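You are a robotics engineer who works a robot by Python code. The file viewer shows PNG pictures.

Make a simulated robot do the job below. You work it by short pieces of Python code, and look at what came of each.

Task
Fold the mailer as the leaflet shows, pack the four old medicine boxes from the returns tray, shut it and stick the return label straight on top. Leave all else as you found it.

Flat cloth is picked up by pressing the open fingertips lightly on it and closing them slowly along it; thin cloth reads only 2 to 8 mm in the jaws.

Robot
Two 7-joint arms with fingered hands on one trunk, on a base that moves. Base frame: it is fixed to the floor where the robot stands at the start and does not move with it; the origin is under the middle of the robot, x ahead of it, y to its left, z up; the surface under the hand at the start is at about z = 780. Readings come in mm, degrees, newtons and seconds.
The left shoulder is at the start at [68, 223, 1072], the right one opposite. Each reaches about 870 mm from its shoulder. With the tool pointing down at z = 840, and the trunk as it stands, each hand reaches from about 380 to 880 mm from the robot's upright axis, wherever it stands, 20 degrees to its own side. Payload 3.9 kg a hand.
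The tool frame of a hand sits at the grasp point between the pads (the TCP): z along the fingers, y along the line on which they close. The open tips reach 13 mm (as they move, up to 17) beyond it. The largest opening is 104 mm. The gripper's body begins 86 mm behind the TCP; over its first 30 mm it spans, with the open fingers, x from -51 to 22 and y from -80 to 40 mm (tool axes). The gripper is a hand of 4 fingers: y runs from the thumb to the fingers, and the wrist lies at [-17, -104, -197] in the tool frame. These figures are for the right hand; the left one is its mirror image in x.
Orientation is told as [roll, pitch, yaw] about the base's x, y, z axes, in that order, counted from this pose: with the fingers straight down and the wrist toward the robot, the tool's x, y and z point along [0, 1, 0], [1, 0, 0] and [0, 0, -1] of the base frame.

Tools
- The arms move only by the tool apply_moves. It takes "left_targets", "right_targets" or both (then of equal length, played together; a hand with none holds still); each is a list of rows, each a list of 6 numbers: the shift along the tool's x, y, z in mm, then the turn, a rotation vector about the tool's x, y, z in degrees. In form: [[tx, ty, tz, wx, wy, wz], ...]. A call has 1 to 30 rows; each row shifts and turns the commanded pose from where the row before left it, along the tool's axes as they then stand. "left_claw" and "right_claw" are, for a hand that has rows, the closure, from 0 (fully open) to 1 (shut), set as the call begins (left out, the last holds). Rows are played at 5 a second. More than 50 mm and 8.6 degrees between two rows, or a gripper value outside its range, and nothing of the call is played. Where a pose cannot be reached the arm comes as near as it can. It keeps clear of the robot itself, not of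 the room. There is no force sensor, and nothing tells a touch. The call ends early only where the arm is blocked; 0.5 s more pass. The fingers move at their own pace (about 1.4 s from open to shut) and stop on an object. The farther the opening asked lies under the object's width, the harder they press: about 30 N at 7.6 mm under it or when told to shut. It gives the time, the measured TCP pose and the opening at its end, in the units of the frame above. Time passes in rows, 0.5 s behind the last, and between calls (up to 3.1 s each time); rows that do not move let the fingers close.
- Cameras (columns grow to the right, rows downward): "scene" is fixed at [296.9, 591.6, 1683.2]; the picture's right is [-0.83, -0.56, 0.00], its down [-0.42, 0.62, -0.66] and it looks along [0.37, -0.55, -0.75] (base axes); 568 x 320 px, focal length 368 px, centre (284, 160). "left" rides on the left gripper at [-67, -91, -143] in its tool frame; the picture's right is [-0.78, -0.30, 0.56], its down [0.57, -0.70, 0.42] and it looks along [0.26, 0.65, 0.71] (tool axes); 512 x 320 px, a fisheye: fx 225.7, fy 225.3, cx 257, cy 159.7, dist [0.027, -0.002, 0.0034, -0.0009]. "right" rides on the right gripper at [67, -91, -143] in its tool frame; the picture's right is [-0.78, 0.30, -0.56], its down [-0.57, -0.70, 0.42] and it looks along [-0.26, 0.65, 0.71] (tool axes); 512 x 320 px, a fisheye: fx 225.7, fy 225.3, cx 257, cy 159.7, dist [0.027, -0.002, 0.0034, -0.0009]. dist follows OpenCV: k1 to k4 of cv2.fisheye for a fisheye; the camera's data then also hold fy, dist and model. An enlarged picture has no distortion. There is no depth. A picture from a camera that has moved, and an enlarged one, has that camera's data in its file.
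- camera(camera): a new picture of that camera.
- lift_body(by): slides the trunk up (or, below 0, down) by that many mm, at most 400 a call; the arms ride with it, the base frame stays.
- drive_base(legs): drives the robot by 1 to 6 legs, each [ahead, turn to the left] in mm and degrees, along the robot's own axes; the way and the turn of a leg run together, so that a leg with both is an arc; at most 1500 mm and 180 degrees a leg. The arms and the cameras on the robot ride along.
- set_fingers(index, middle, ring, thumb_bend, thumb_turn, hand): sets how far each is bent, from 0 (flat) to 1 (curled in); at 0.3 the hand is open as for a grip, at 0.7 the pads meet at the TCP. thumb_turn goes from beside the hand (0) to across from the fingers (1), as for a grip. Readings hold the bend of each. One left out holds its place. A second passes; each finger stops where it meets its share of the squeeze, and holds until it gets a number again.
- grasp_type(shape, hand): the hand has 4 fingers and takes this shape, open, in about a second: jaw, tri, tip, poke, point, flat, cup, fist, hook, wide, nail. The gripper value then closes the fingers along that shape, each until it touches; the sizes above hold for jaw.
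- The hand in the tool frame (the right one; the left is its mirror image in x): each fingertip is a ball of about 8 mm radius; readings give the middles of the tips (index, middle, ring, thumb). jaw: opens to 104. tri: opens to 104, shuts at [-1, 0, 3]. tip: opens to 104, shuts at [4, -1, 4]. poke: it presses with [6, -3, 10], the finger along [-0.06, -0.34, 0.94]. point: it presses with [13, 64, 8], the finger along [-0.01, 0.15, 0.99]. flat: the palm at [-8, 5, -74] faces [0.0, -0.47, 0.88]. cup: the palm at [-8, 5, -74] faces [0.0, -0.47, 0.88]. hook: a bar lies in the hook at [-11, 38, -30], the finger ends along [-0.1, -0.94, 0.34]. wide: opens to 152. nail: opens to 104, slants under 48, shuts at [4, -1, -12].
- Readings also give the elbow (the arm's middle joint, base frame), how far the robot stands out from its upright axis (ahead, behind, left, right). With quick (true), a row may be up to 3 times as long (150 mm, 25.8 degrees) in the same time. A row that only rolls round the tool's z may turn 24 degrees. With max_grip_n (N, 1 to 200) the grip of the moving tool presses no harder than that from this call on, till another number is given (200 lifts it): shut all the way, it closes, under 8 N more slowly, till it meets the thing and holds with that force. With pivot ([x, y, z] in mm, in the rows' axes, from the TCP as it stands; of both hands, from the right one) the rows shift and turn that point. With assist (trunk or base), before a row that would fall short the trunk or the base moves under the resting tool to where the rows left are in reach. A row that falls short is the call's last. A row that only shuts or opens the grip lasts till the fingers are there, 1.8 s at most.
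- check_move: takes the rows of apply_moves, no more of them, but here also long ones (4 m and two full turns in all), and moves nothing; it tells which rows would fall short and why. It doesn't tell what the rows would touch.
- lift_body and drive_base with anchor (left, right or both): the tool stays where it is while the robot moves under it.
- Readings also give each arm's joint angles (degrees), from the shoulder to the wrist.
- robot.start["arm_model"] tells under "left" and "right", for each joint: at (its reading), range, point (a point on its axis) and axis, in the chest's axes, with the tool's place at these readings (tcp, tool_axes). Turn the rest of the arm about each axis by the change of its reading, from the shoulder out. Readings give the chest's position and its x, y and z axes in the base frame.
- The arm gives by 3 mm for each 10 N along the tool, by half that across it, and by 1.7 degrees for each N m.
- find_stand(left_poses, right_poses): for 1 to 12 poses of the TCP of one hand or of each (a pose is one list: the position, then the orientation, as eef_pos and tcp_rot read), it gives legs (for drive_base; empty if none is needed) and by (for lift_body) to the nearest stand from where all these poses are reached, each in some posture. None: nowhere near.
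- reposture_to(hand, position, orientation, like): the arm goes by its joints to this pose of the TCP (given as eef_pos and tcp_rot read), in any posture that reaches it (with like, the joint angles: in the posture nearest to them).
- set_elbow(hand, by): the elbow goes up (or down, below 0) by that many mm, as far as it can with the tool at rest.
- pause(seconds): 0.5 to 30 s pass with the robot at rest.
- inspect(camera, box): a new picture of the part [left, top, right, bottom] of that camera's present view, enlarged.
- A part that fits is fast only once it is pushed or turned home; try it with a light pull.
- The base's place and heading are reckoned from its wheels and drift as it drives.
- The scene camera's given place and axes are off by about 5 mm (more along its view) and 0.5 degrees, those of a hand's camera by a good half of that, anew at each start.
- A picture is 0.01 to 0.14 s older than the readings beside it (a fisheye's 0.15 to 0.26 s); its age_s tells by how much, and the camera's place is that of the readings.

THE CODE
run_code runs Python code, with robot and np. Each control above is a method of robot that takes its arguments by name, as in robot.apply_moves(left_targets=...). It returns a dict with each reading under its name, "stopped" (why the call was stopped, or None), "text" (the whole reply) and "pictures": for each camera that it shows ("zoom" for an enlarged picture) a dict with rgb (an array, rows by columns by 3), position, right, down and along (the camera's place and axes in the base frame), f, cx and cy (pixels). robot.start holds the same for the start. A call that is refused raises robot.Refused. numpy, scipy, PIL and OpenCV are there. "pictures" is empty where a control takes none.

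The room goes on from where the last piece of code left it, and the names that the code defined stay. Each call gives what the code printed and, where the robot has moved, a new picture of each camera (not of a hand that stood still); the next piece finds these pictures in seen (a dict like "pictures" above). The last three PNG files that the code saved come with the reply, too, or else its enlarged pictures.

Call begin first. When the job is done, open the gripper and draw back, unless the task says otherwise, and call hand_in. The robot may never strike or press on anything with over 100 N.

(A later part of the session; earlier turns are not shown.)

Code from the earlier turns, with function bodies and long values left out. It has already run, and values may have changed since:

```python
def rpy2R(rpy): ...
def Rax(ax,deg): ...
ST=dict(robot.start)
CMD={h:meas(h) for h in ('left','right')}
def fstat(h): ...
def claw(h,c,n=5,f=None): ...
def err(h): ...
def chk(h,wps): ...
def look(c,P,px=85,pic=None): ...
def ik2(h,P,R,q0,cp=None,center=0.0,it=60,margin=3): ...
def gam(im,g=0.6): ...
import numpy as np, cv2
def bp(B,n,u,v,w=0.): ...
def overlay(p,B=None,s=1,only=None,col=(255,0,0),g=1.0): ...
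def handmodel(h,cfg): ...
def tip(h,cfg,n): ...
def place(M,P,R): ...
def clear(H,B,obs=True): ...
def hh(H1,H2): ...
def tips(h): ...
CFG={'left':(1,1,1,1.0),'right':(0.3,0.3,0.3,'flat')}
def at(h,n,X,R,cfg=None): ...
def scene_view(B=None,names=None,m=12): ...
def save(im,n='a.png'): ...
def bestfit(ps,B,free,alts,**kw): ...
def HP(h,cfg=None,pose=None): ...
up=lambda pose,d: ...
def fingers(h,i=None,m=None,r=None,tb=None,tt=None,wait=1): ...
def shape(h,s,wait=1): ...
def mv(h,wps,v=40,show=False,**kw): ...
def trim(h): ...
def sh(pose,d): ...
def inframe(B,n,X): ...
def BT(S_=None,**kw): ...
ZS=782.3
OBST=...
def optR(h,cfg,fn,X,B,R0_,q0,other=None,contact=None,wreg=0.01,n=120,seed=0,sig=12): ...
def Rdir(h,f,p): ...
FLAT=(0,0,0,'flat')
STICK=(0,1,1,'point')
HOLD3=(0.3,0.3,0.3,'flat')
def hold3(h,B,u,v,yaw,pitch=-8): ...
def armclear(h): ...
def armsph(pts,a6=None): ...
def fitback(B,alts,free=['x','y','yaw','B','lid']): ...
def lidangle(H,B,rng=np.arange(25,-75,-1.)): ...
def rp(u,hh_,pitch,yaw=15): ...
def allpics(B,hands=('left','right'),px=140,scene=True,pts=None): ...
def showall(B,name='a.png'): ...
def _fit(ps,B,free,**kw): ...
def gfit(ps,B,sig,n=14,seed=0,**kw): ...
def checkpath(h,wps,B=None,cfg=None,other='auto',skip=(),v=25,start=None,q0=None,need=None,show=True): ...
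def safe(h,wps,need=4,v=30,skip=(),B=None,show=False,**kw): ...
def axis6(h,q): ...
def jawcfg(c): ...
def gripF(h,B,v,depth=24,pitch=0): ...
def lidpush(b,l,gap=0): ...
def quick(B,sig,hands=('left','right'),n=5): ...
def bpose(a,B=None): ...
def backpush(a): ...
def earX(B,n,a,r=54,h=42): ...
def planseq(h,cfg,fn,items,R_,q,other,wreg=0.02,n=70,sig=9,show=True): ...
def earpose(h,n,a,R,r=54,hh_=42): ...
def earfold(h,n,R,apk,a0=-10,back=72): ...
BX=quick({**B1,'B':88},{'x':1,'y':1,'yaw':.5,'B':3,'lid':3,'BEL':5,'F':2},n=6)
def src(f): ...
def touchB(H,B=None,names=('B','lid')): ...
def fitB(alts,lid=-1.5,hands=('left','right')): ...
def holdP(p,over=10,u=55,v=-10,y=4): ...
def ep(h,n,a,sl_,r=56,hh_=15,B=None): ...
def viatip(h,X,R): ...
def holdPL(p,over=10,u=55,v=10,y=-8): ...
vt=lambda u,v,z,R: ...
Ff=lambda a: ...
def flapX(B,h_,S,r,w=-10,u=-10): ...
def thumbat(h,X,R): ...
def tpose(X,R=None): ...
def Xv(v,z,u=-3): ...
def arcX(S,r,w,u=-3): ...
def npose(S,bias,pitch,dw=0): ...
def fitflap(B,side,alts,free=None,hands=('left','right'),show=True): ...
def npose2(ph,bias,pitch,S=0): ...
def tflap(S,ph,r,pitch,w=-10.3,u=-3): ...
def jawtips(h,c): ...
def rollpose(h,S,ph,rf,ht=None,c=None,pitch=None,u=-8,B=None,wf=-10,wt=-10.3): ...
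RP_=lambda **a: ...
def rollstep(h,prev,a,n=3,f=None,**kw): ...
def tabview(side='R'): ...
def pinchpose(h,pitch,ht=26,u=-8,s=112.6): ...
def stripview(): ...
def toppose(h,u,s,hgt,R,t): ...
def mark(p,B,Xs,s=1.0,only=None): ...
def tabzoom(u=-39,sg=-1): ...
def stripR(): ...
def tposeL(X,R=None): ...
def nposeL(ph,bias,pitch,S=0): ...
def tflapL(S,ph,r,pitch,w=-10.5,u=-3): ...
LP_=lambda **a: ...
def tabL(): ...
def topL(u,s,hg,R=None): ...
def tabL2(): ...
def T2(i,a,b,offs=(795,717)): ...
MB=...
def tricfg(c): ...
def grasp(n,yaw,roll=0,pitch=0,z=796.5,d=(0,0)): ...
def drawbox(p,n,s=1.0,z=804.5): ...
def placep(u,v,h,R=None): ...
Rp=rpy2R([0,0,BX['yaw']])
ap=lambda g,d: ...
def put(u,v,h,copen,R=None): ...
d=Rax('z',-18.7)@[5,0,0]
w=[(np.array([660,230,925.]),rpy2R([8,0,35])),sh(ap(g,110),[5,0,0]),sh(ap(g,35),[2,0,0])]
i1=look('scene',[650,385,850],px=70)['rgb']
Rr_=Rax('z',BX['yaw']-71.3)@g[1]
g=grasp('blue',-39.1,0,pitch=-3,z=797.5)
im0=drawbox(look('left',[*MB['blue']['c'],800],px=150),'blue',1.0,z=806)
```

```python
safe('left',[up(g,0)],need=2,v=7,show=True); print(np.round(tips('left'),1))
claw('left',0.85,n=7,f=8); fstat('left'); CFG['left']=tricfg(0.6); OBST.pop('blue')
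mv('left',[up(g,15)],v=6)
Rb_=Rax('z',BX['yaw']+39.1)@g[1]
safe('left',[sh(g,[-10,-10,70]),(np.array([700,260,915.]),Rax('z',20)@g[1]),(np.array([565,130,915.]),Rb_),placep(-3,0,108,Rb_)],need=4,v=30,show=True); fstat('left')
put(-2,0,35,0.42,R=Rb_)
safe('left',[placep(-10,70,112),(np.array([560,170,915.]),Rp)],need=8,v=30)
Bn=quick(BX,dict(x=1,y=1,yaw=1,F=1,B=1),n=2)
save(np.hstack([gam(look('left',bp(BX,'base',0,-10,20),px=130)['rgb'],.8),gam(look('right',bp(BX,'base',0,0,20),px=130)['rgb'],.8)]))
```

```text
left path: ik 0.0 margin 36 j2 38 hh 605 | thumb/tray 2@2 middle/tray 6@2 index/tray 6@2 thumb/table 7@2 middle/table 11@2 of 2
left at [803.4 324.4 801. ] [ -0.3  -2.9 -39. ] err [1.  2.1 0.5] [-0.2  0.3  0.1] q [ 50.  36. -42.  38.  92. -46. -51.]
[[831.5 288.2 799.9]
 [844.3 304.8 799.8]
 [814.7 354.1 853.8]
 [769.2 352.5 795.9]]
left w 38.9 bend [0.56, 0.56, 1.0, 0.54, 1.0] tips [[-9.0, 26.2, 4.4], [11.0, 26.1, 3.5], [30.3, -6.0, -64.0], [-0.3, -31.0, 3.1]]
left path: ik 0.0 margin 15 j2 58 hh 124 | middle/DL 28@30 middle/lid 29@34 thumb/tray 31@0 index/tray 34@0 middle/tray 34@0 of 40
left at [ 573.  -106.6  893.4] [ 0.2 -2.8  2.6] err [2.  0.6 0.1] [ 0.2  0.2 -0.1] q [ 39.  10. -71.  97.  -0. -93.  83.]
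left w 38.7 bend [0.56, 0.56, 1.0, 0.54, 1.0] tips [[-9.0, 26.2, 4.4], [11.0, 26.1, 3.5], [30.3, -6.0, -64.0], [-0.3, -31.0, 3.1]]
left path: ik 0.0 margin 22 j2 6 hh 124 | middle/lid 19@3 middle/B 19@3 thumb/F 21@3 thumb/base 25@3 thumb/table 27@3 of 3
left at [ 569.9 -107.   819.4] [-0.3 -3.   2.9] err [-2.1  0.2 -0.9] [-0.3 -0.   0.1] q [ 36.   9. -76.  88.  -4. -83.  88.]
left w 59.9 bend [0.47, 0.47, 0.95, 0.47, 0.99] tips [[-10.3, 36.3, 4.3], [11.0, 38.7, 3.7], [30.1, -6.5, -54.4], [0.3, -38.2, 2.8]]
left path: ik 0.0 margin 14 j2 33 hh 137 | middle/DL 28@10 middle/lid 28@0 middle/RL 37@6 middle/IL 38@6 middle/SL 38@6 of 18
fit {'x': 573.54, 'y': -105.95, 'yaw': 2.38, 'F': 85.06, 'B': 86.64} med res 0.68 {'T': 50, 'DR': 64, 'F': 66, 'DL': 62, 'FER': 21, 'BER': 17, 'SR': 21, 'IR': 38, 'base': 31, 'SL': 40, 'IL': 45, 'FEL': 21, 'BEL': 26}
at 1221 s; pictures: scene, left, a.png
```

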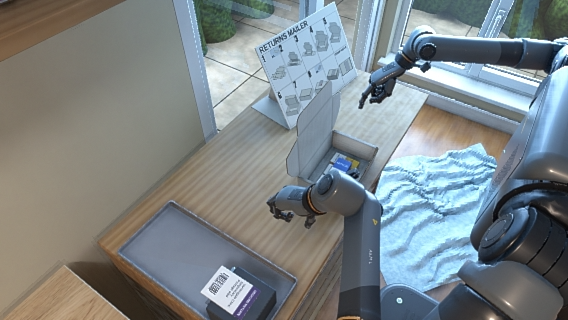

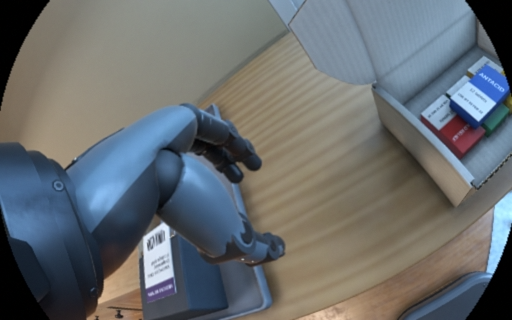

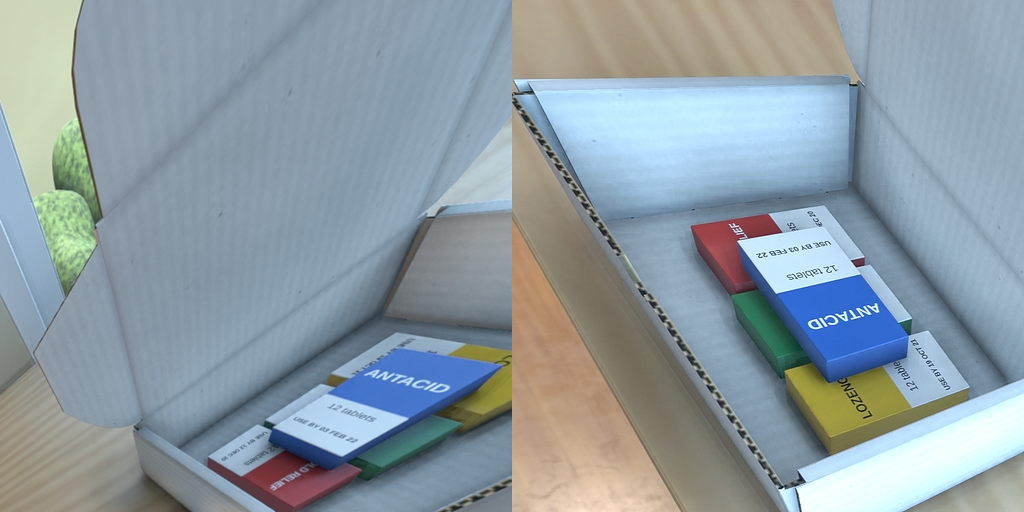

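```python
BX.update({k:Bn[k] for k in('x','y','yaw','F','B')})
Bn=quick(BX,dict(x=1,y=1,yaw=1,lid=1,B=1,T=2,DL=2,DR=2),n=4); BX.update(Bn)
def setstack():
    OBST['stack']=(bp(BT(),'base',-3,1,10),np.array([41,77,10.]),Rax('z',BX['yaw'])); OBST['top']=(bp(BT(),'base',-3,0,30),np.array([22,42,10.5]),Rax('z',BX['yaw']))
setstack()
def TX(B,a,r=50,v=62,w=-10): return bp({**B,'z':ZS,'T':a},'T',287+r,v,w)
def anvil(v,yaw,pitch,gap=0,B=None,dn=16):
    R=rpy2R([0,pitch,yaw]); t=tip('right',FLAT,'middle'); return bp(BT(B),'lid',287-dn,v,8+gap)-R@t,R
q0=np.array(ST['right_joint angles'])
for y in (3,15,30):
  for pt in (-45,-35):
    P=anvil(55,y,pt); H=HP('right',FLAT,P); q,e,pts,mg=ik2('right',*P,q0,center=0.1); H['arm']=armsph(*axis6('right',q))
    print(y,pt,np.round(q),round(e),round(mg),round(np.linalg.norm(pts[5]-pts[1])),sorted([(round(d),a) for a,d in clear(H,BT(T=80)).items()])[:5])
print(ST['chest position'])
save(overlay(scene_view(BX),BX,1.5))
```

```text
fit {'x': 573.26, 'y': -104.33, 'yaw': 2.22, 'lid': -1.6, 'B': 86.87, 'T': -1.06, 'DL': 0.58, 'DR': -0.78} med res 0.60 {'T': 50, 'DR': 55, 'F': 66, 'DL': 76, 'FER': 30, 'BER': 20, 'SR': 22, 'IR': 43, 'base': 31, 'SL': 37, 'IL': 45, 'FEL': 16, 'BEL': 17}
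3 -45 [-41. -20. -29. 108. -29.   0.  -7.] 57 3 403 [(0, ('middle', 'lid')), (8, ('middle', 'T')), (9, ('ring', 'lid')), (11, ('index', 'lid')), (13, ('ring', 'T'))]
3 -35 [-10.  21. -46. 113. -57. -47.  71.] 0 31 363 [(0, ('middle', 'lid')), (7, ('middle', 'T')), (9, ('index', 'T')), (9, ('ring', 'lid')), (10, ('ring', 'T'))]
15 -45 [-28.  -3. -28. 109. -38.  -4.  25.] 0 20 391 [(0, ('middle', 'lid')), (3, ('ring', 'lid')), (8, ('middle', 'T')), (12, ('ring', 'T')), (16, ('index', 'T'))]
15 -35 [-16.  23. -39. 117. -43. -30.  55.] 0 27 353 [(0, ('middle', 'lid')), (3, ('ring', 'lid')), (7, ('middle', 'T')), (9, ('ring', 'T')), (10, ('index', 'T'))]
30 -45 [-17.  23. -31. 115.   2.  -7.   9.] 0 29 398 [(-5, ('ring', 'lid')), (0, ('middle', 'lid')), (8, ('middle', 'T')), (10, ('ring', 'T')), (17, ('index', 'T'))]
30 -35 [-13.  33. -34. 121.  -7. -21.  27.] 0 23 362 [(-4, ('ring', 'lid')), (0, ('middle', 'lid')), (6, ('middle', 'T')), (6, ('ring', 'T')), (11, ('index', 'T'))]
[87.8, 12.7, 1249.8]
at 1221 s; pictures: a.png
```

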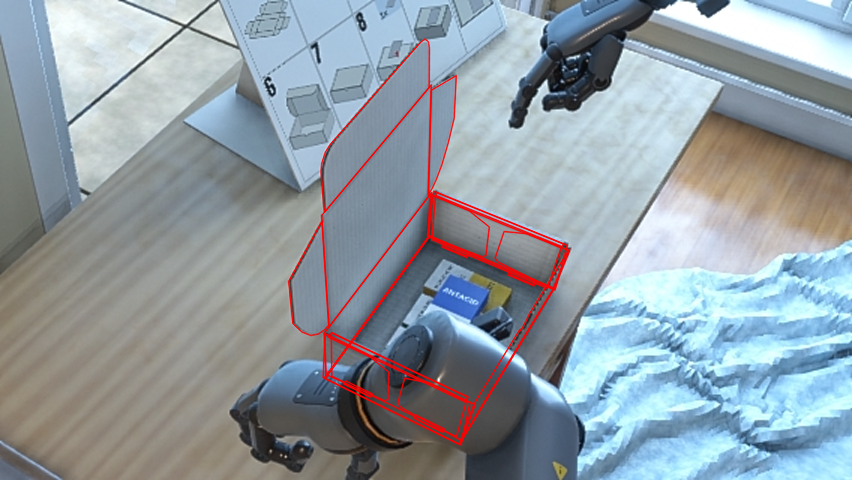

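```python
def anvilL(v,yaw,pitch,gap=0,B=None,dn=17):
    R=rpy2R([0,pitch,yaw]); t=tip('left',FLAT,'middle'); return bp(BT(B),'lid',287-dn,v,8+gap)-R@t,R
q0=np.array(ST['left_joint angles'])
print([np.round(tip('left',FLAT,f),1) for f in('index','middle','ring','thumb')])
for y in (2,-8,-20):
  for pt in (-38,-30):
    P=anvilL(-55,y,pt); H=HP('left',FLAT,P); q,e,pts,mg=ik2('left',*P,q0,center=0.1); H['arm']=armsph(*axis6('left',q))
    print(y,pt,np.round(q),round(e),round(mg),round(np.linalg.norm(pts[5]-pts[1])),sorted([(round(d),a) for a,d in clear(H,BT(T=78)).items()])[:5])
HA=HP('left',FLAT,anvilL(-55,-5,-35))
items=[(a,TX(BX,a,48,-60),BT(T=a)) for a in (-15,15,45,78)]
slT1=planseq('right',STICK,'index',items,rpy2R([0,-10,95]),np.array(ST['right_joint angles']),HA)
HH=HP('left',HOLD3,(lambda P:up(P,40))(hold3('left',BT(),-3,5,BX['yaw']-10,0)))
items=[(a,TX(BX,a,48,-60),BT(T=a)) for a in (78,100,125,148)]
slT2=planseq('right',STICK,'index',items,slT1(78).as_matrix(),np.array(ST['right_joint angles']),HH)
```

```text
[array([-17.,  95., -24.]), array([ 11., 106., -19.]), array([ 38.5,  97.5, -24. ]), array([-41.,  57., -47.])]
2 -38 [ 17. -10. -66.  71. -65. -72.  90.] 0 13 522 [(0, ('middle', 'lid')), (9, ('middle', 'T')), (10, ('ring', 'lid')), (12, ('index', 'lid')), (13, ('index', 'T'))]
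2 -30 [ 16. -11. -65.  77. -55. -75.  81.] 0 12 505 [(0, ('middle', 'lid')), (7, ('middle', 'T')), (9, ('index', 'T')), (10, ('ring', 'T')), (10, ('ring', 'lid'))]
-8 -38 [ 14.  -1. -66.  81. -63. -61.  84.] 0 22 489 [(0, ('middle', 'lid')), (5, ('ring', 'lid')), (9, ('middle', 'T')), (12, ('ring', 'T')), (14, ('index', 'T'))]
-8 -30 [ 14.  -3. -65.  87. -51. -66.  74.] 0 20 471 [(0, ('middle', 'lid')), (5, ('ring', 'lid')), (7, ('middle', 'T')), (9, ('ring', 'T')), (10, ('index', 'T'))]
-20 -38 [ 11.   7. -63.  90. -58. -46.  78.] 0 30 459 [(-1, ('ring', 'lid')), (0, ('middle', 'lid')), (9, ('middle', 'T')), (10, ('ring', 'T')), (15, ('index', 'T'))]
-20 -30 [ 13.   7. -63.  96. -42. -55.  65.] 0 30 441 [(-1, ('ring', 'lid')), (0, ('middle', 'lid')), (7, ('middle', 'T')), (7, ('ring', 'T')), (11, ('index', 'T'))]
-15 28 [(5.8, 'index', 'T'), 52.0, 0.0, 16.0] rpy [30. -1. 70.] [ 48.  49. -25.  67. 106. -99. -40.]
15 0 [(10.0, 'index_tip', 'T'), 49.0, 0.0, 20.0] rpy [27. -0. 69.] [ 40.  55. -22.  81. 108. -95. -35.]
45 0 [(10.0, 'index_tip', 'T'), 37.0, 0.0, 22.0] rpy [27. -0. 69.] [ 35.  58. -20.  88. 109. -93. -33.]
78 86 [(10.0, 'index_tip', 'T'), 16.0, 0.0, 24.0] rpy [27. -0. 69.] [ 30.  60. -19.  92. 109. -91. -34.]
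78 0 [(10.0, 'index_tip', 'T'), 124.0, 0.0, 24.0] rpy [27. -0. 69.] [ 30.  59. -19.  92. 109. -91. -34.]
100 0 [(10.0, 'index_tip', 'T'), 108.0, 0.0, 25.0] rpy [27. -0. 69.] [ 28.  59. -20.  92. 108. -90. -35.]
125 0 [(10.0, 'index_tip', 'T'), 95.0, 0.0, 26.0] rpy [27. -0. 69.] [ 28.  57. -21.  90. 106. -89. -37.]
148 3 [(10.0, 'index_tip', 'T'), 87.0, 0.0, 38.0] rpy [18.  1. 62.] [ 20.  61. -19. 101.  98. -77. -32.]
at 1221 s; pictures: none, as the robot has not moved
```

```python
AP=lambda gap: anvilL(-68,-17,-36,gap)
shape('left','flat'); CFG['left']=FLAT; fstat('left')
c=CMD['left']
w=[(np.array([520,110,915.]),rpy2R([0,-3,-15])),(np.array([510,-20,925.]),rpy2R([0,-15,-17])),AP(55),AP(12)]
safe('left',w,need=6,v=25,show=True); trim('left')
print(np.round([inframe(BT(),'lid',t) for t in tips('left')[:3]],1))
c=CMD['right']; print(np.round(c[0]))
safe('right',[(np.array([600,-330,990.]),rpy2R([22,0,60]))],need=10,v=25,show=True)
fingers('right',i=0); CFG['right']=STICK; fstat('right')
Bn=quick(BX,dict(x=1,y=1,yaw=1,lid=1,B=1),n=2); showall(Bn)
```

```text
left w 95.7 bend [0.01, 0.0, 0.01, 0.71, 0.0] tips [[-16.3, 94.6, -24.2], [11.3, 106.1, -19.9], [38.6, 96.6, -23.4], [-41.6, 55.4, -46.4]]
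left path: ik 0.0 margin 7 j2 55 hh 94 | middle/lid 12@26 ring/lid 12@26 middle/T 18@26 ring/T 19@26 middle/DL 23@6 of 26
left at [ 567.4 -159.4  900.4] [ -0.4 -36.2 -16.6] err [-1.5 -1.  -0.1] [-0.4 -0.1  0.2] q [ 30.  12. -80.  91. -44. -66.  90.]
[[265.2 -89.8  40.3]
 [270.3 -67.6  20.5]
 [267.8 -38.6  20.7]]
[ 560. -340.  915.]
right path: ik 0.0 margin 25 j2 70 hh 65 | index/DR 45@4 middle/DR 66@4 ring/DR 70@5 index/lid 74@5 thumb/DR 74@3 of 5
right at [ 600.2 -328.5  988.1] [22.  -0.2 60. ] err [ 0.2  1.5 -1.9] [ 0.2 -0.1 -0. ] q [ 22.  64. -10.  90. 107. -89. -37.]
right w 49.7 bend [0.0, 1.0, 1.0, 1.0, 0.87] tips [[15.8, 95.1, -23.5], [-11.3, -7.5, -55.4], [-29.4, -9.8, -61.3], [18.4, 30.6, -25.7]]
fit {'x': 573.14, 'y': -104.58, 'yaw': 2.42, 'lid': -2.24, 'B': 87.19} med res 0.60 {'T': 95, 'DR': 60, 'F': 90, 'DL': 72, 'FER': 29, 'BER': 11, 'SR': 24, 'IR': 49, 'base': 17, 'FEL': 7, 'SL': 22, 'IL': 20, 'BEL': 8}
at 1235 s; pictures: scene, right, left, a.png
```

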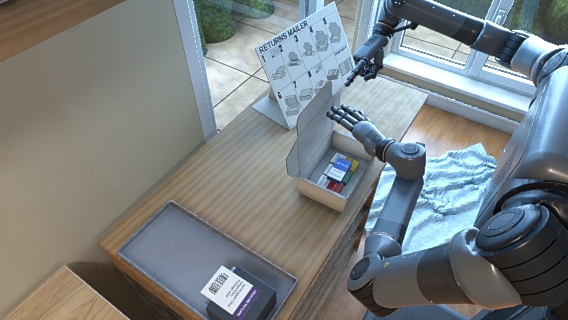

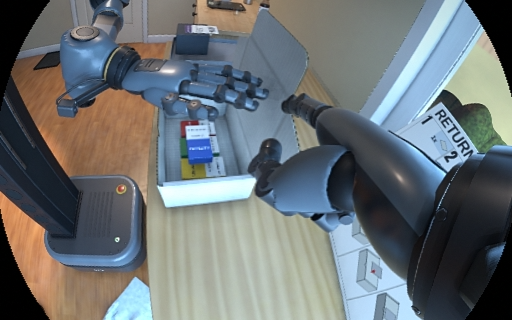

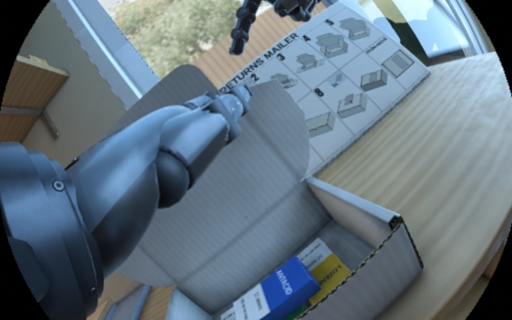

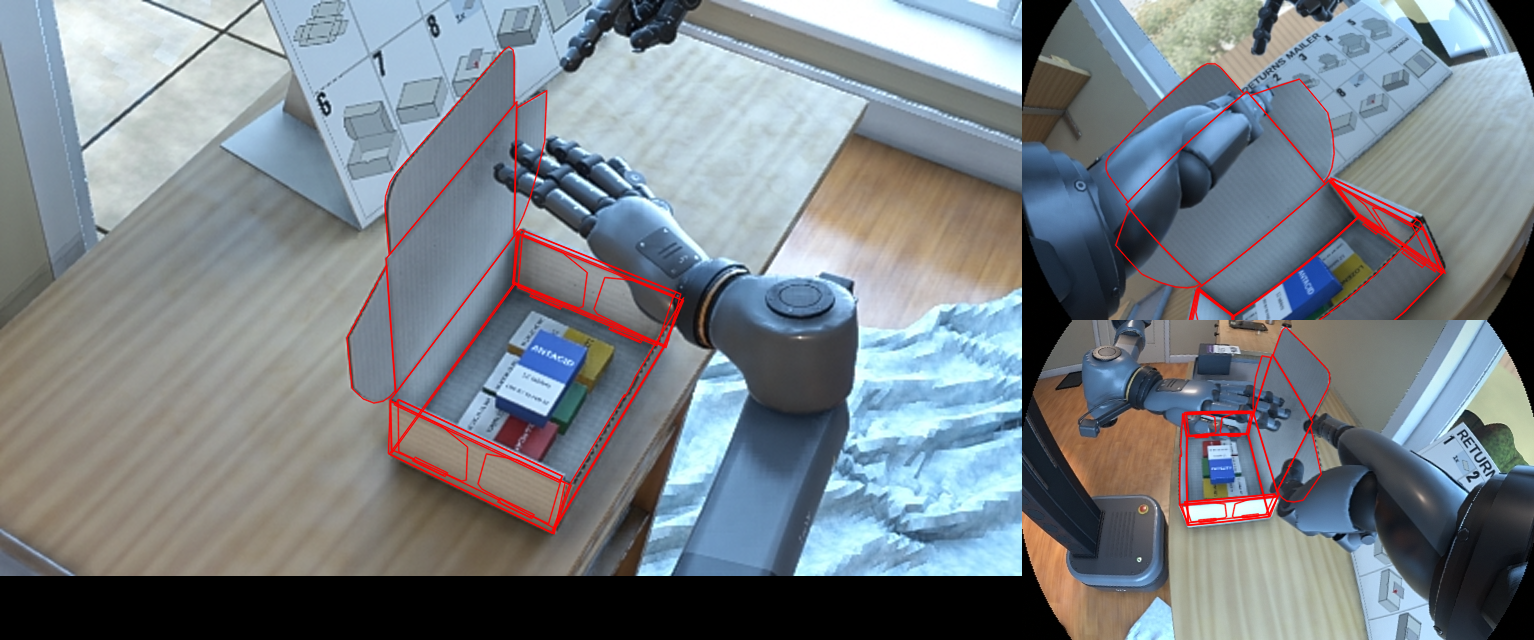

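```python
BX.update({k:Bn[k] for k in('x','y','yaw','lid','B')}); BX['T']=0
RT=rpy2R([29,0,70])
def tp(a,r=48,v=-56,R=None,B=None): return at('right','index',TX(B or BX,a,r,v),RT if R is None else R)
p0=tp(-16)
safe('right',[sh(p0,[0,-75,35]),sh(p0,[5,-35,15]),p0],need=2,v=20,show=True); trim('right')
mv('left',[AP(1)],v=4)
print(np.round([inframe(BT(),'lid',t) for t in tips('left')[:3]],1),np.round(inframe(BT(),'T',tips('right')[0]),1))
mv('right',[tp(a) for a in np.arange(-10,36,5)],v=5,show=True); fstat('right'); fstat('left')
Bn=quick({**BX,'T':30},dict(x=1,y=1,yaw=1,lid=3,B=2,T=8),n=8); showall(Bn)
print(np.round([inframe(BT(Bn),'lid',t) for t in tips('left')[:3]],1),np.round(inframe(BT(Bn),'T',tips('right')[0]),1))
```

```text
right path: ik 0.0 margin 8 j2 62 hh 60 | thumb/T 8@11 index/T 12@11 middle/T 24@11 middle/lid 37@11 thumb/lid 39@11 of 11
right at [ 660.3 -242.6 1005.9] [29.  -0.3 69.8] err [-0.9  3.2 -0.8] [ 0.3 -0.1 -0.2] q [  46.   48.  -22.   70.  103. -100.  -37.]
[[266.5 -89.1  29.1]
 [271.8 -66.9   9.3]
 [269.2 -37.9   9.3]] [332.5 -55.7 -23.4]
right at [ 621.  -250.8 1011.2] [28.9  0.1 69.4] err [ 1.3 -2.4  2. ] [-0.1 -0.1 -0.6] q [ 37.  54. -19.  83. 107. -98. -33.]
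right w 51.5 bend [0.0, 1.0, 1.0, 1.0, 0.87] tips [[17.0, 96.6, -25.3], [-11.3, -7.5, -55.4], [-29.4, -9.8, -61.3], [18.4, 30.6, -25.7]]
left w 95.7 bend [0.01, 0.01, 0.0, 0.71, 0.0] tips [[-16.3, 94.6, -24.2], [10.9, 103.8, -17.5], [38.8, 98.2, -24.8], [-41.6, 55.4, -46.4]]
fit {'x': 570.32, 'y': -101.83, 'yaw': 1.01, 'lid': 13.03, 'B': 74.94, 'T': 23.87} med res 0.63 {'T': 82, 'DR': 29, 'BEL': 32, 'DL': 35, 'FER': 11, 'BER': 40, 'SR': 2, 'IR': 32, 'base': 22, 'FEL': 6, 'IL': 10, 'F': 30}
[[268.7 -89.5  32. ]
 [269.7 -67.1  12.9]
 [272.5 -37.8  12.9]] [339.2 -59.   -4.8]
at 1242 s; pictures: scene, right, left, a.png
```

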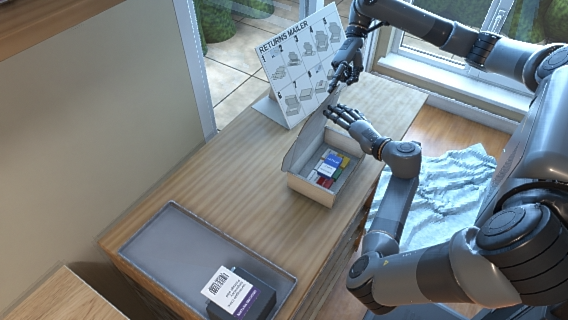

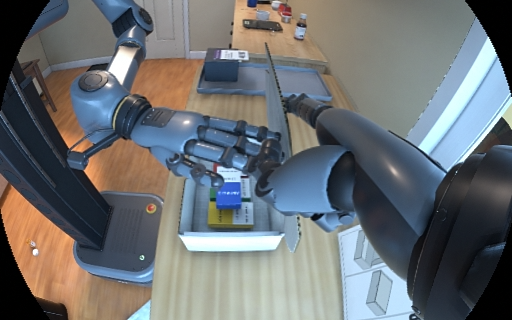

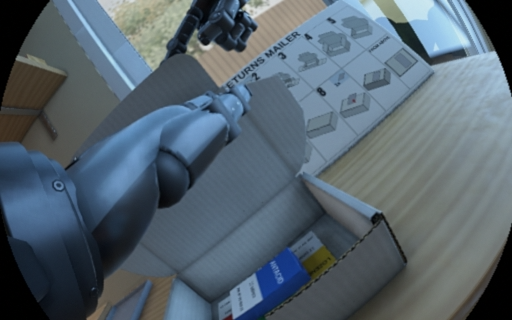

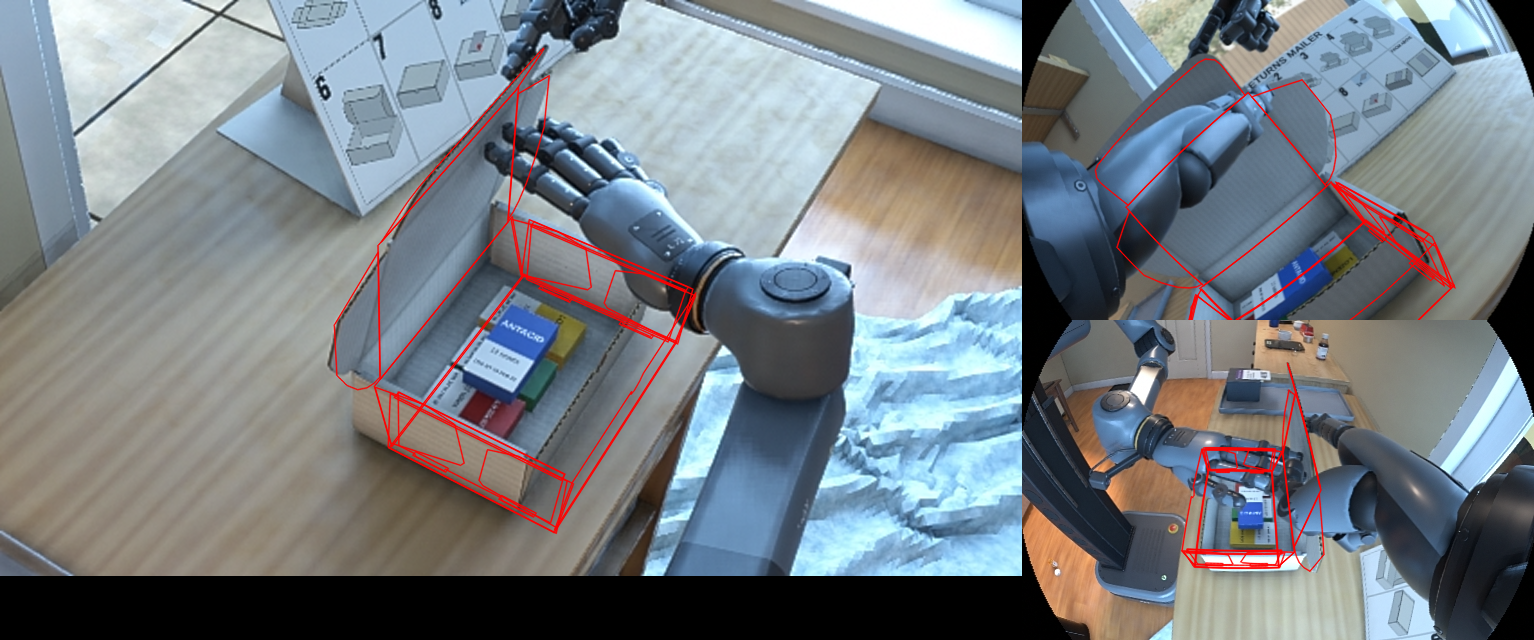

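```python
b0={**BX,'x':617,'y':-104,'yaw':2,'lid':14,'B':85,'T':15}
ps=allpics(b0)
Bn=gfit(ps,b0,dict(x=5,y=3,yaw=2,lid=4,B=3,T=7),n=14); showall(Bn)
print(np.round([inframe(BT(Bn),'lid',t) for t in tips('left')[:3]],1),np.round(inframe(BT(Bn),'T',tips('right')[0]),1))
```

```text
fit {'x': 603.92, 'y': -101.65, 'yaw': 1.14, 'lid': 8.7, 'B': 88.48, 'T': -17.67} med res 0.54 {'T': 21, 'DL': 37, 'BER': 17, 'SR': 27, 'IR': 54, 'DR': 54, 'F': 48, 'FEL': 7, 'SL': 22, 'IL': 2, 'FER': 22, 'base': 16}
[[272.3 -89.2  29.4]
 [270.2 -66.8  10.3]
 [273.  -37.5   9.8]] [332.8 -58.7  18.2]
at 1242 s; pictures: a.png
```

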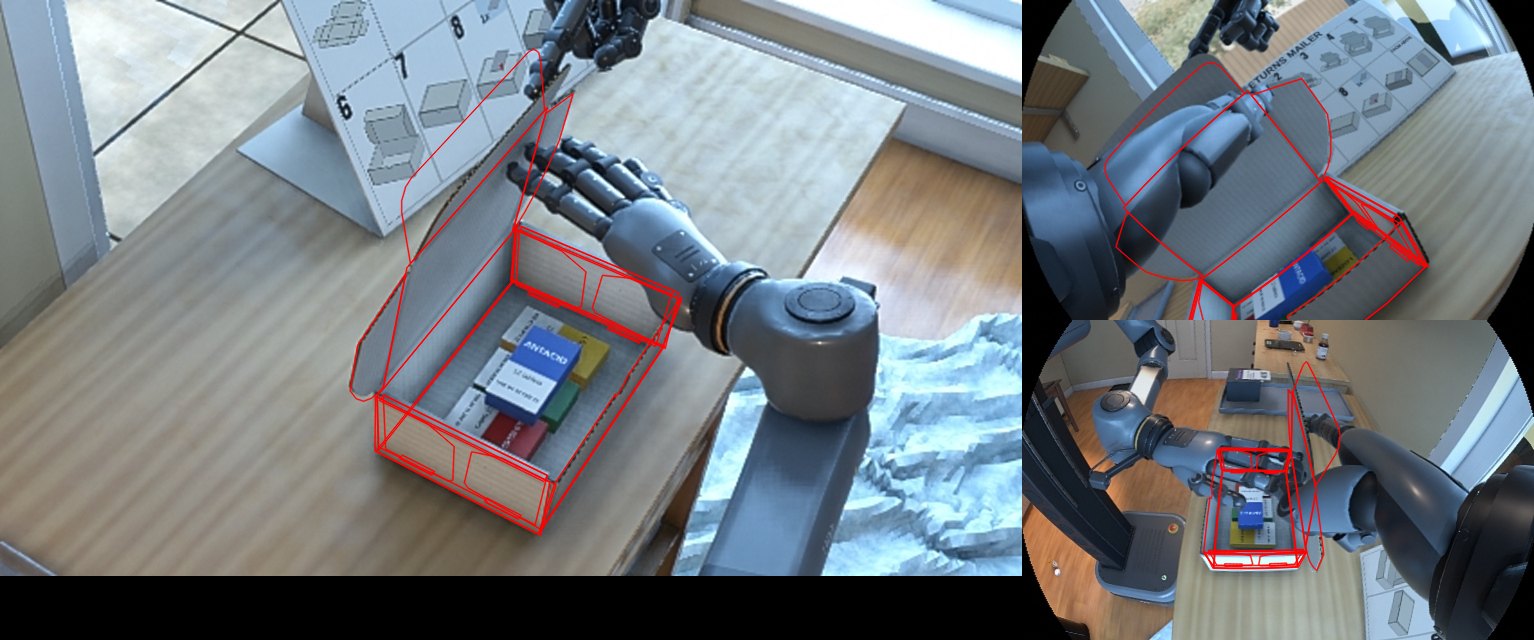

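```python
import time,inspect as _i
B0={**Bn,'T':14}
ps=allpics(B0)
B1=bestfit(ps,B0,['x','y','yaw','lid','T','B'],[{'T':t} for t in (5,10,15,20,26)],rng=6)
print(B1)
showall(B1)
print(ST)
```

```text
fit {'x': 602.55, 'y': -101.8, 'yaw': 0.9, 'lid': 9.69, 'T': 10.26, 'B': 87.53} med res 0.67 {'T': 57, 'DL': 40, 'BER': 20, 'SR': 26, 'IR': 49, 'DR': 55, 'base': 12, 'F': 67, 'FEL': 7, 'SL': 22, 'IL': 2, 'FER': 22}
{'x': 602.55, 'y': -101.8, 'z': 784.1, 'yaw': 0.9, 'F': 85.06, 'FEL': 90, 'FER': 90, 'B': 87.53, 'lid': 9.69, 'DL': 0.58, 'T': 10.26, 'DR': -0.78, 'BEL': 90, 'BER': 90, 'SR': 90, 'RR': 92, 'IR': 88, 'SL': 90, 'RL': 88, 'IL': 92}
{'stopped': None, 'text': "time: 1241.6\nleft_eef_pos: [581.0, -156.0, 899.1]\nleft_tcp_rot: [0.7, -36.3, -17.2]\nleft_gripper_width: 95.7\nleft_shape: flat\nleft_bend: [0.01, 0.01, 0.0, 0.71, 0.0]\nleft_fingertips: [[-16.3, 94.6, -24.2], [10.9, 103.8, -17.5], [38.8, 98.2, -24.8], [-41.6, 55.4, -46.4]]\nleft_joint angles: [30.5, 11.8, -78.9, 89.5, -43.5, -65.2, 89.8]\nleft_elbow: [319.5, 254.4, 1005.4]\nright_eef_pos: [621.0, -250.8, 1011.2]\nright_tcp_rot: [28.9, 0.1, 69.4]\nright_gripper_width: 51.5\nright_shape: fingers\nright_bend: [0.0, 1.0, 1.0, 1.0, 0.87]\nright_fingertips: [[17.0, 96.6, -25.3], [-11.3, -7.5, -55.4], [-29.4, -9.8, -61.3], [18.4, 30.6, -25.7]]\nright_joint angles: [37.4, 54.0, -18.7, 82.7, 106.9, -98.0, -33.1]\nright_elbow: [336.8, -420.5, 1142.1]\nright joints allow a turn about the tool's z of: [210.0, -40.0]\ntrunk travel left (down, up): [-702.0, 238.0]\nrobot x, y, heading: [85.3, 11.5, 0.1]\nstands out: [648.0, 244.0, 303.0, 507.0]\nchest position: [88.4, 11.7, 1249.5]\nchest axes: [[1.0, 0.0023, -0.0001], [-0.0023, 1.0, 0.0001], [0.0001, -0.0001, 1.0]]", 'time': 1241.6, 'left_eef_pos': [581.0, -156.0, 899.1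], 'left_tcp_rot': [0.7, -36.3, -17.2], 'left_gripper_width': 95.7, 'left_shape': 'flat', 'left_bend': [0.01, 0.01, 0.0, 0.71, 0.0], 'left_fingertips': [[-16.3, 94.6, -24.2], [10.9, 103.8, -17.5], [38.8, 98.2, -24.8], [-41.6, 55.4, -46.4]], 'left_joint angles': [30.5, 11.8, -78.9, 89.5, -43.5, -65.2, 89.8], 'left_elbow': [319.5, 254.4, 1005.4], 'right_eef_pos': [621.0, -250.8, 1011.2], 'right_tcp_rot': [28.9, 0.1, 69.4], 'right_gripper_width': 51.5, 'right_shape': 'fingers', 'right_bend': [0.0, 1.0, 1.0, 1.0, 0.87], 'right_fingertips': [[17.0, 96.6, -25.3], [-11.3, -7.5, -55.4], [-29.4, -9.8, -61.3], [18.4, 30.6, -25.7]], 'right_joint angles': [37.4, 54.0, -18.7, 82.7, 106.9, -98.0, -33.1], 'right_elbow': [336.8, -420.5, 1142.1], 'trunk travel left (down, up)': [-702.0, 238.0], 'robot x, y, heading': [85.3, 11.5, 0.1], 'stands out': [648.0, 244.0, 303.0, 507.0], 'chest position': [88.4, 11.7, 1249.5], 'chest axes': [[1.0, 0.0023, -0.0001], [-0.0023, 1.0, 0.0001], [0.0001, -0.0001, 1.0]], 'pictures': {'scene': {'position': array([ 296.9,  591.6, 1683.2]), 'right': array([-0.8, -0.6,  0. ]), 'down': array([-0.4,  0.6, -0.7]), 'along': array([ 0.4, -0.5, -0.8]), 'f': 368.3, 'cx': 284.0, 'cy': 160.0, 'age_s': 0.092, 'rgb': array([[[ 80,  65,  81],
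        [ 86,  76,  89],
        [ 95,  91, 101],
        ...,
        [ 95, 120,  89],
        [103, 130,  96],
        [113, 143, 106]],

       [[108, 103, 112],
        [107, 103, 111],
        [105, 103, 110],
        ...,
        [ 92, 117,  86],
        [ 87, 111,  81],
        [ 98, 122,  92]],

       [[110, 109, 110],
        [105, 103, 105],
        [ 78,  75,  75],
        ...,
        [100, 125,  94],
        [ 95, 118,  90],
        [ 92, 114,  89]],

       ...,

       [[142, 124, 104],
        [144, 127, 105],
        [146, 128, 107],
        ...,
        [ 16,  23,  30],
        [ 13,  19,  26],
        [ 14,  20,  27]],

       [[144, 127, 105],
        [144, 126, 104],
        [146, 126, 103],
        ...,
        [ 19,  24,  32],
        [ 15,  20,  28],
        [ 15,  21,  28]],

       [[144, 125, 104],
        [145, 126, 103],
        [148, 127, 102],
        ...,
        [ 17,  23,  30],
        [ 16,  21,  28],
        [ 16,  20,  28]]], shape=(320, 568, 3), dtype=uint8)}, 'right': {'position': array([ 379.4,  116. , 1198.5]), 'right': array([ 0.3, -0.8,  0.6]), 'down': array([-0.7, -0.6, -0.4]), 'along': array([ 0.6, -0.3, -0.7]), 'f': 225.7, 'cx': 257.0, 'cy': 159.7, 'fy': 225.3, 'dist': array([ 0., -0.,  0., -0.]), 'model': 'fisheye', 'age_s': 0.23, 'rgb': array([[[2, 1, 2],
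        [0, 0, 0],
        [0, 0, 0],
        ...,
        [0, 1, 0],
        [0, 0, 0],
        [0, 0, 0]],

       [[1, 0, 0],
        [0, 0, 0],
        [0, 0, 0],
        ...,
        [0, 2, 1],
        [0, 1, 1],
        [0, 0, 0]],

       [[1, 0, 1],
        [0, 0, 0],
        [0, 0, 0],
        ...,
        [0, 0, 0],
        [0, 0, 0],
        [0, 0, 0]],

       ...,

       [[0, 0, 0],
        [0, 0, 0],
        [0, 0, 0],
        ...,
        [0, 0, 0],
        [0, 0, 0],
        [0, 0, 0]],

       [[0, 0, 0],
        [0, 0, 0],
        [0, 0, 0],
        ...,
        [0, 0, 0],
        [0, 0, 0],
        [0, 0, 0]],

       [[0, 0, 0],
        [0, 0, 0],
        [0, 0, 0],
        ...,
        [1, 0, 0],
        [1, 0, 1],
        [1, 0, 0]]], shape=(320, 512, 3), dtype=uint8)}, 'left': {'position': array([ 312.8,  401.3, 1224.3]), 'right': array([-0.3, -0.8, -0.6]), 'down': array([-0.7,  0.6, -0.4]), 'along': array([ 0.6,  0.3, -0.7]), 'f': 225.7, 'cx': 257.0, 'cy': 159.7, 'fy': 225.3, 'dist': array([ 0., -0.,  0., -0.]), 'model': 'fisheye', 'age_s': 0.19, 'rgb': array([[[2, 1, 2],
        [0, 0, 0],
        [0, 0, 0],
        ...,
        [0, 0, 0],
        [0, 0, 0],
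        [0, 0, 0]],

       [[1, 0, 0],
        [0, 0, 0],
        [1, 0, 1],
        ...,
        [0, 0, 0],
        [0, 0, 0],
        [0, 0, 0]],

       [[0, 0, 0],
        [0, 0, 0],
        [0, 0, 0],
        ...,
        [1, 0, 1],
        [1, 0, 1],
        [0, 0, 0]],

       ...,

       [[0, 0, 0],
        [1, 1, 1],
        [1, 1, 1],
        ...,
        [0, 0, 0],
        [0, 0, 1],
        [0, 0, 0]],

       [[0, 0, 0],
        [0, 0, 0],
        [0, 0, 0],
        ...,
        [0, 0, 1],
        [0, 0, 0],
        [1, 1, 1]],

       [[0, 1, 0],
        [0, 0, 0],
        [2, 2, 2],
        ...,
        [1, 1, 0],
        [1, 0, 0],
        [0, 0, 0]]], shape=(320, 512, 3), dtype=uint8)}}, 'arm_model': {'left': {'at': [-4.38, 72.16, 51.82, 123.4, 84.51, -104.66, 18.72], 'range': [[-66.0, 170.0], [-23.0, 147.0], [-147.0, 147.0], [2.0, 144.0], [-164.0, 164.0], [-115.0, 115.0], [-172.0, 172.0]], 'point': [[69.8, 153.4, 0.1], [68.3, 222.9, 0.2], [64.5, 305.4, -26.3], [75.4, 505.6, -67.0], [148.5, 499.6, 19.1], [298.6, 485.9, 205.6], [331.7, 485.9, 161.6]], 'axis': [[0.0, -0.9553, -0.2957], [0.9971, 0.0226, -0.0728], [0.0438, -0.9515, 0.3047], [0.7453, -0.172, -0.6442], [-0.5795, 0.3106, -0.7534], [-0.2568, -0.947, -0.1928], [-0.6016, 0.0005, 0.7988]], 'slides': [False, False, False, False, False, False, False], 'tcp': [403.0, 469.0, 9.0], 'tool_axes': [[0.0005, 1.0, -0.0002], [1.0, -0.0005, -0.0003], [-0.0003, -0.0002, -1.0]]}, 'right': {'at': [93.65, 40.91, -50.8, 102.67, -112.07, 104.59, -106.18], 'range': [[-66.0, 170.0], [-23.0, 147.0], [-147.0, 147.0], [2.0, 144.0], [-164.0, 164.0], [-115.0, 115.0], [-172.0, 172.0]], 'point': [[69.8, -153.7, 0.1], [90.3, -216.8, 20.9], [169.6, -248.6, 36.1], [362.6, -297.0, 83.7], [397.9, -200.7, 131.1], [365.5, 31.9, 179.9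], [398.6, 31.9, 135.9]], 'axis': [[0.0, -0.9554, 0.2954], [0.0637, -0.2948, -0.9534], [0.9136, -0.3672, 0.1746], [-0.3032, -0.3292, 0.8943], [0.0639, 0.9293, 0.3638], [-0.7672, 0.2789, -0.5776], [0.6015, 0.0004, -0.7988]], 'slides': [False, False, False, False, False, False, False], 'tcp': [469.9, 48.8, -16.7], 'tool_axes': [[-0.0001, 1.0, 0.0004], [1.0, 0.0001, -0.0003], [-0.0003, 0.0004, -1.0]]}}, "right joints allow a turn about the tool's z of": [210.0, -40.0], "left joints allow a turn about the tool's z of": [140.0, -30.0], 'right hand out of reach, approached as far as the arm can': 'row 1 (row 1: joint 1, 2 at its end (1 is at the shoulder); short by 3.0 mm and 0.0 degrees)'}
at 1242 s; pictures: a.png
```

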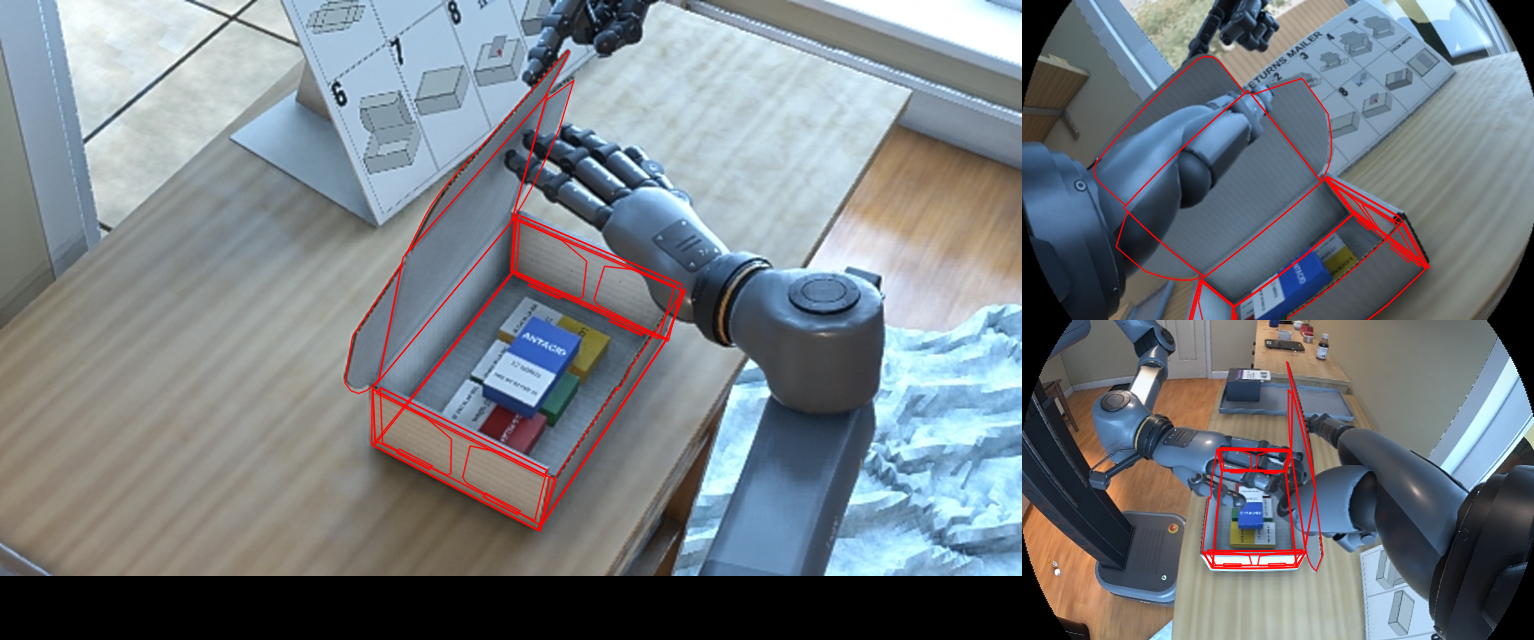

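```python
BX=dict(B1); setstack()
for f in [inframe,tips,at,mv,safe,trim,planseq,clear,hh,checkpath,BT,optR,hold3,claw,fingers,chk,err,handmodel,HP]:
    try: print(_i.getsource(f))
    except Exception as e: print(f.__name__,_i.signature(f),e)
print(tips('right')); print(tips('left'))
```

```text
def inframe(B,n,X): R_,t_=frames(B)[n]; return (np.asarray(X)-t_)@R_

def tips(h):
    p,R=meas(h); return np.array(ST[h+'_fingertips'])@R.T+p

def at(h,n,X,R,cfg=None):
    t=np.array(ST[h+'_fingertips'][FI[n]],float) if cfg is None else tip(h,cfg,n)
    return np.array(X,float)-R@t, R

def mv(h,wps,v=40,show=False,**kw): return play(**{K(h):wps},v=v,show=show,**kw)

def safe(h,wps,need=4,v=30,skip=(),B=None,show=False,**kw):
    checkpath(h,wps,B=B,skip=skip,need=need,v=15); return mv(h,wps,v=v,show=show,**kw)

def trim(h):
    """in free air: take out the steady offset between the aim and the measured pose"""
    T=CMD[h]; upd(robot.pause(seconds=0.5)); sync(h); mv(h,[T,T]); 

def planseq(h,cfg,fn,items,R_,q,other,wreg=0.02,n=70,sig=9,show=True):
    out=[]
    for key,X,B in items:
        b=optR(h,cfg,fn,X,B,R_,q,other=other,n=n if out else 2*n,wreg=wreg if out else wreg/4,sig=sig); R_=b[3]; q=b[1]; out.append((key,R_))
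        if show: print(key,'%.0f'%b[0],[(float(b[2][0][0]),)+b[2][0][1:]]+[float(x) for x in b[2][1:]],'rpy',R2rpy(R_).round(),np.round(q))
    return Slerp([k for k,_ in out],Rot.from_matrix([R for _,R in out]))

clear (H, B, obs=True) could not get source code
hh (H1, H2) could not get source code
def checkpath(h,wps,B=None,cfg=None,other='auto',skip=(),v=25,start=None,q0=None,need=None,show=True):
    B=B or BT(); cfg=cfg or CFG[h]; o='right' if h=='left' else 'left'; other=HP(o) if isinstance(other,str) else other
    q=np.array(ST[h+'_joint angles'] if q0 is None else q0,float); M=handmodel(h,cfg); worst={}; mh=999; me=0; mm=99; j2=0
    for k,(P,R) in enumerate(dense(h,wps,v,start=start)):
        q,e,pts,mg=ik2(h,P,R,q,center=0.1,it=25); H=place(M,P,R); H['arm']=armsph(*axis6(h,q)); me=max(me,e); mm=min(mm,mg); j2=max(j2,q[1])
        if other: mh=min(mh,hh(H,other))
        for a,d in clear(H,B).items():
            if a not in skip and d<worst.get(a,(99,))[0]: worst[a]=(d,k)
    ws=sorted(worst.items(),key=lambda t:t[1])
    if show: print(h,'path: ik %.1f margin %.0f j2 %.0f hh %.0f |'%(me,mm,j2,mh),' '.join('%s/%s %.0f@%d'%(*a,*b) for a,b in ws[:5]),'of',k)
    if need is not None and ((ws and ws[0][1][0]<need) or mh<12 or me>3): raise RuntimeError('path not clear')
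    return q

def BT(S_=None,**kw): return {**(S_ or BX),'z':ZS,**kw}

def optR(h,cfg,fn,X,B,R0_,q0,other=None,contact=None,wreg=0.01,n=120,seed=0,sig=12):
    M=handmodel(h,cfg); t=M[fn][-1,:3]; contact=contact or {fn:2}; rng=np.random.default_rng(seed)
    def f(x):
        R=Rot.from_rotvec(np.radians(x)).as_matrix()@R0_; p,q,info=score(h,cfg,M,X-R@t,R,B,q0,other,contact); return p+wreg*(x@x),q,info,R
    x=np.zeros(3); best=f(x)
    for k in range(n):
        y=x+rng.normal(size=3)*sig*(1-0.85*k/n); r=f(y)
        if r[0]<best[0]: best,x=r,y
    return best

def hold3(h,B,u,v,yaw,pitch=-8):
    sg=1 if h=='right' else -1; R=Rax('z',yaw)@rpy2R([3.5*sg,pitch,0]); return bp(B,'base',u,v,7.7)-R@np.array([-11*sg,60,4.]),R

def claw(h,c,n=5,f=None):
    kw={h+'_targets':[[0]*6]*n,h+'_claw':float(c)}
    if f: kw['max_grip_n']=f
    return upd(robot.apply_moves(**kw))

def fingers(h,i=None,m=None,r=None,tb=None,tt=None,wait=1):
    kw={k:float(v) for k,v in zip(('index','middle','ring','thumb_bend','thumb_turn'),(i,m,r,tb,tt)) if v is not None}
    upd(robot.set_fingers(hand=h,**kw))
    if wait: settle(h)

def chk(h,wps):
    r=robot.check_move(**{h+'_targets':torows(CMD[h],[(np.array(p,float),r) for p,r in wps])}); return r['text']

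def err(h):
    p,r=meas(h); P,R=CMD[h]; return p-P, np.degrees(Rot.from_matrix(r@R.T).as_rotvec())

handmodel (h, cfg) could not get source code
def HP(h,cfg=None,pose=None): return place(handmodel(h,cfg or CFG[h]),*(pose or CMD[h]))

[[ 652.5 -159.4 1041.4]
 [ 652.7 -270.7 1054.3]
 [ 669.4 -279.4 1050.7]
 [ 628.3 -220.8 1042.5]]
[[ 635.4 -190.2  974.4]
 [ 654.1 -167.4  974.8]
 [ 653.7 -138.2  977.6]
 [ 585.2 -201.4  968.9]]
at 1242 s; pictures: none, as the robot has not moved
```

```python
for a in (10,14,18,22): print(a,inframe(BT(T=a),'T',tips('right')[0]).round(1))
print([inframe(BT(),'lid',t).round(1) for t in tips('left')])
print(err('right'),err('left'))
for a in (25,35,45,55,65,72):
    P,R=tp(a,47,-57); H=place(handmodel('right',CFG['right']),P,R)
    print(a,P.round(),TX(BX,a,47,-57).round(),'hh %.1f'%hh(H,HP('left')),sorted([(round(d,1),k) for k,d in clear(H,BT(T=a)).items()])[:3])
checkpath('right',[tp(a,47,-57) for a in (25,35,45,55,65,72)],skip=[('index','T')])
```

```text
10 [336.4 -58.4  -5.9]
14 [335.9 -58.4  -9.3]
18 [335.2 -58.4 -12.7]
22 [334.3 -58.4 -16. ]
[array([272.3, -88.9,  28.7]), array([270.2, -66.4,   9.7]), array([273. , -37.2,   9.3]), array([273.1, -99.4,  79.3])]
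(array([ 1.3, -2.4,  2. ]), array([-0.1, -0.1, -0.6])) (array([ 0.7,  1.9, -0.5]), array([ 0.5, -0.5,  0.2]))
25 [ 614. -250. 1007.] [ 645. -158. 1037.] hh 37.3 [(np.float64(-1.6), ('index', 'T')), (np.float64(16.0), ('thumb', 'T')), (np.float64(19.7), ('middle', 'T'))]
35 [ 607. -250. 1003.] [ 638. -158. 1034.] hh 32.7 [(np.float64(-1.6), ('index', 'T')), (np.float64(16.4), ('thumb', 'T')), (np.float64(19.6), ('middle', 'T'))]
45 [ 600. -250.  998.] [ 631. -158. 1029.] hh 27.1 [(np.float64(-1.6), ('index', 'T')), (np.float64(17.1), ('thumb', 'T')), (np.float64(19.5), ('middle', 'T'))]
55 [ 595. -250.  992.] [ 625. -158. 1023.] hh 20.6 [(np.float64(-1.5), ('index', 'T')), (np.float64(18.0), ('thumb', 'T')), (np.float64(19.5), ('middle', 'T'))]
65 [ 590. -250.  985.] [ 620. -159. 1016.] hh 13.2 [(np.float64(-1.4), ('index', 'T')), (np.float64(19.0), ('thumb', 'T')), (np.float64(19.5), ('middle', 'T'))]
72 [ 587. -250.  980.] [ 618. -159. 1010.] hh 7.9 [(np.float64(-1.3), ('index', 'T')), (np.float64(19.5), ('middle', 'T')), (np.float64(19.7), ('thumb', 'T'))]
right path: ik 0.0 margin 19 j2 59 hh 8 | middle/T 20@0 ring/DR 24@5 thumb/T 24@0 ring/T 31@1 ring/lid 33@3 of 5
at 1242 s; pictures: none, as the robot has not moved
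```

```python
mv('right',[tp(a,47,-57) for a in (22,30,40)],v=15)
B0={**BX,'T':36}
ps=allpics(B0)
B1=bestfit(ps,B0,['x','y','yaw','lid','T'],[{'T':t,'x':BX['x']+d,'lid':BX['lid']+d/3} for t in (22,30,38) for d in (0,8)],rng=6)
showall(B1)
print(inframe(BT(B1),'T',tips('right')[0]).round(1),[inframe(BT(B1),'lid',t).round(1) for t in tips('left')])
```

```text
fit {'x': 620.17, 'y': -104.17, 'yaw': 3.45, 'lid': 19.68, 'T': 12.58} med res 0.74 {'T': 82, 'DL': 38, 'FER': 22, 'BER': 23, 'SR': 17, 'IR': 42, 'DR': 12, 'base': 17, 'F': 53, 'FEL': 6, 'SL': 20, 'IL': 2}
[337.3 -56.6  -9.3] [array([282.9, -87.3,  27.8]), array([280.6, -66.7,   7.5]), array([277.1, -37.1,   8.2]), array([292.4, -95.6,  77.9])]
at 1243 s; pictures: scene, right, a.png
```

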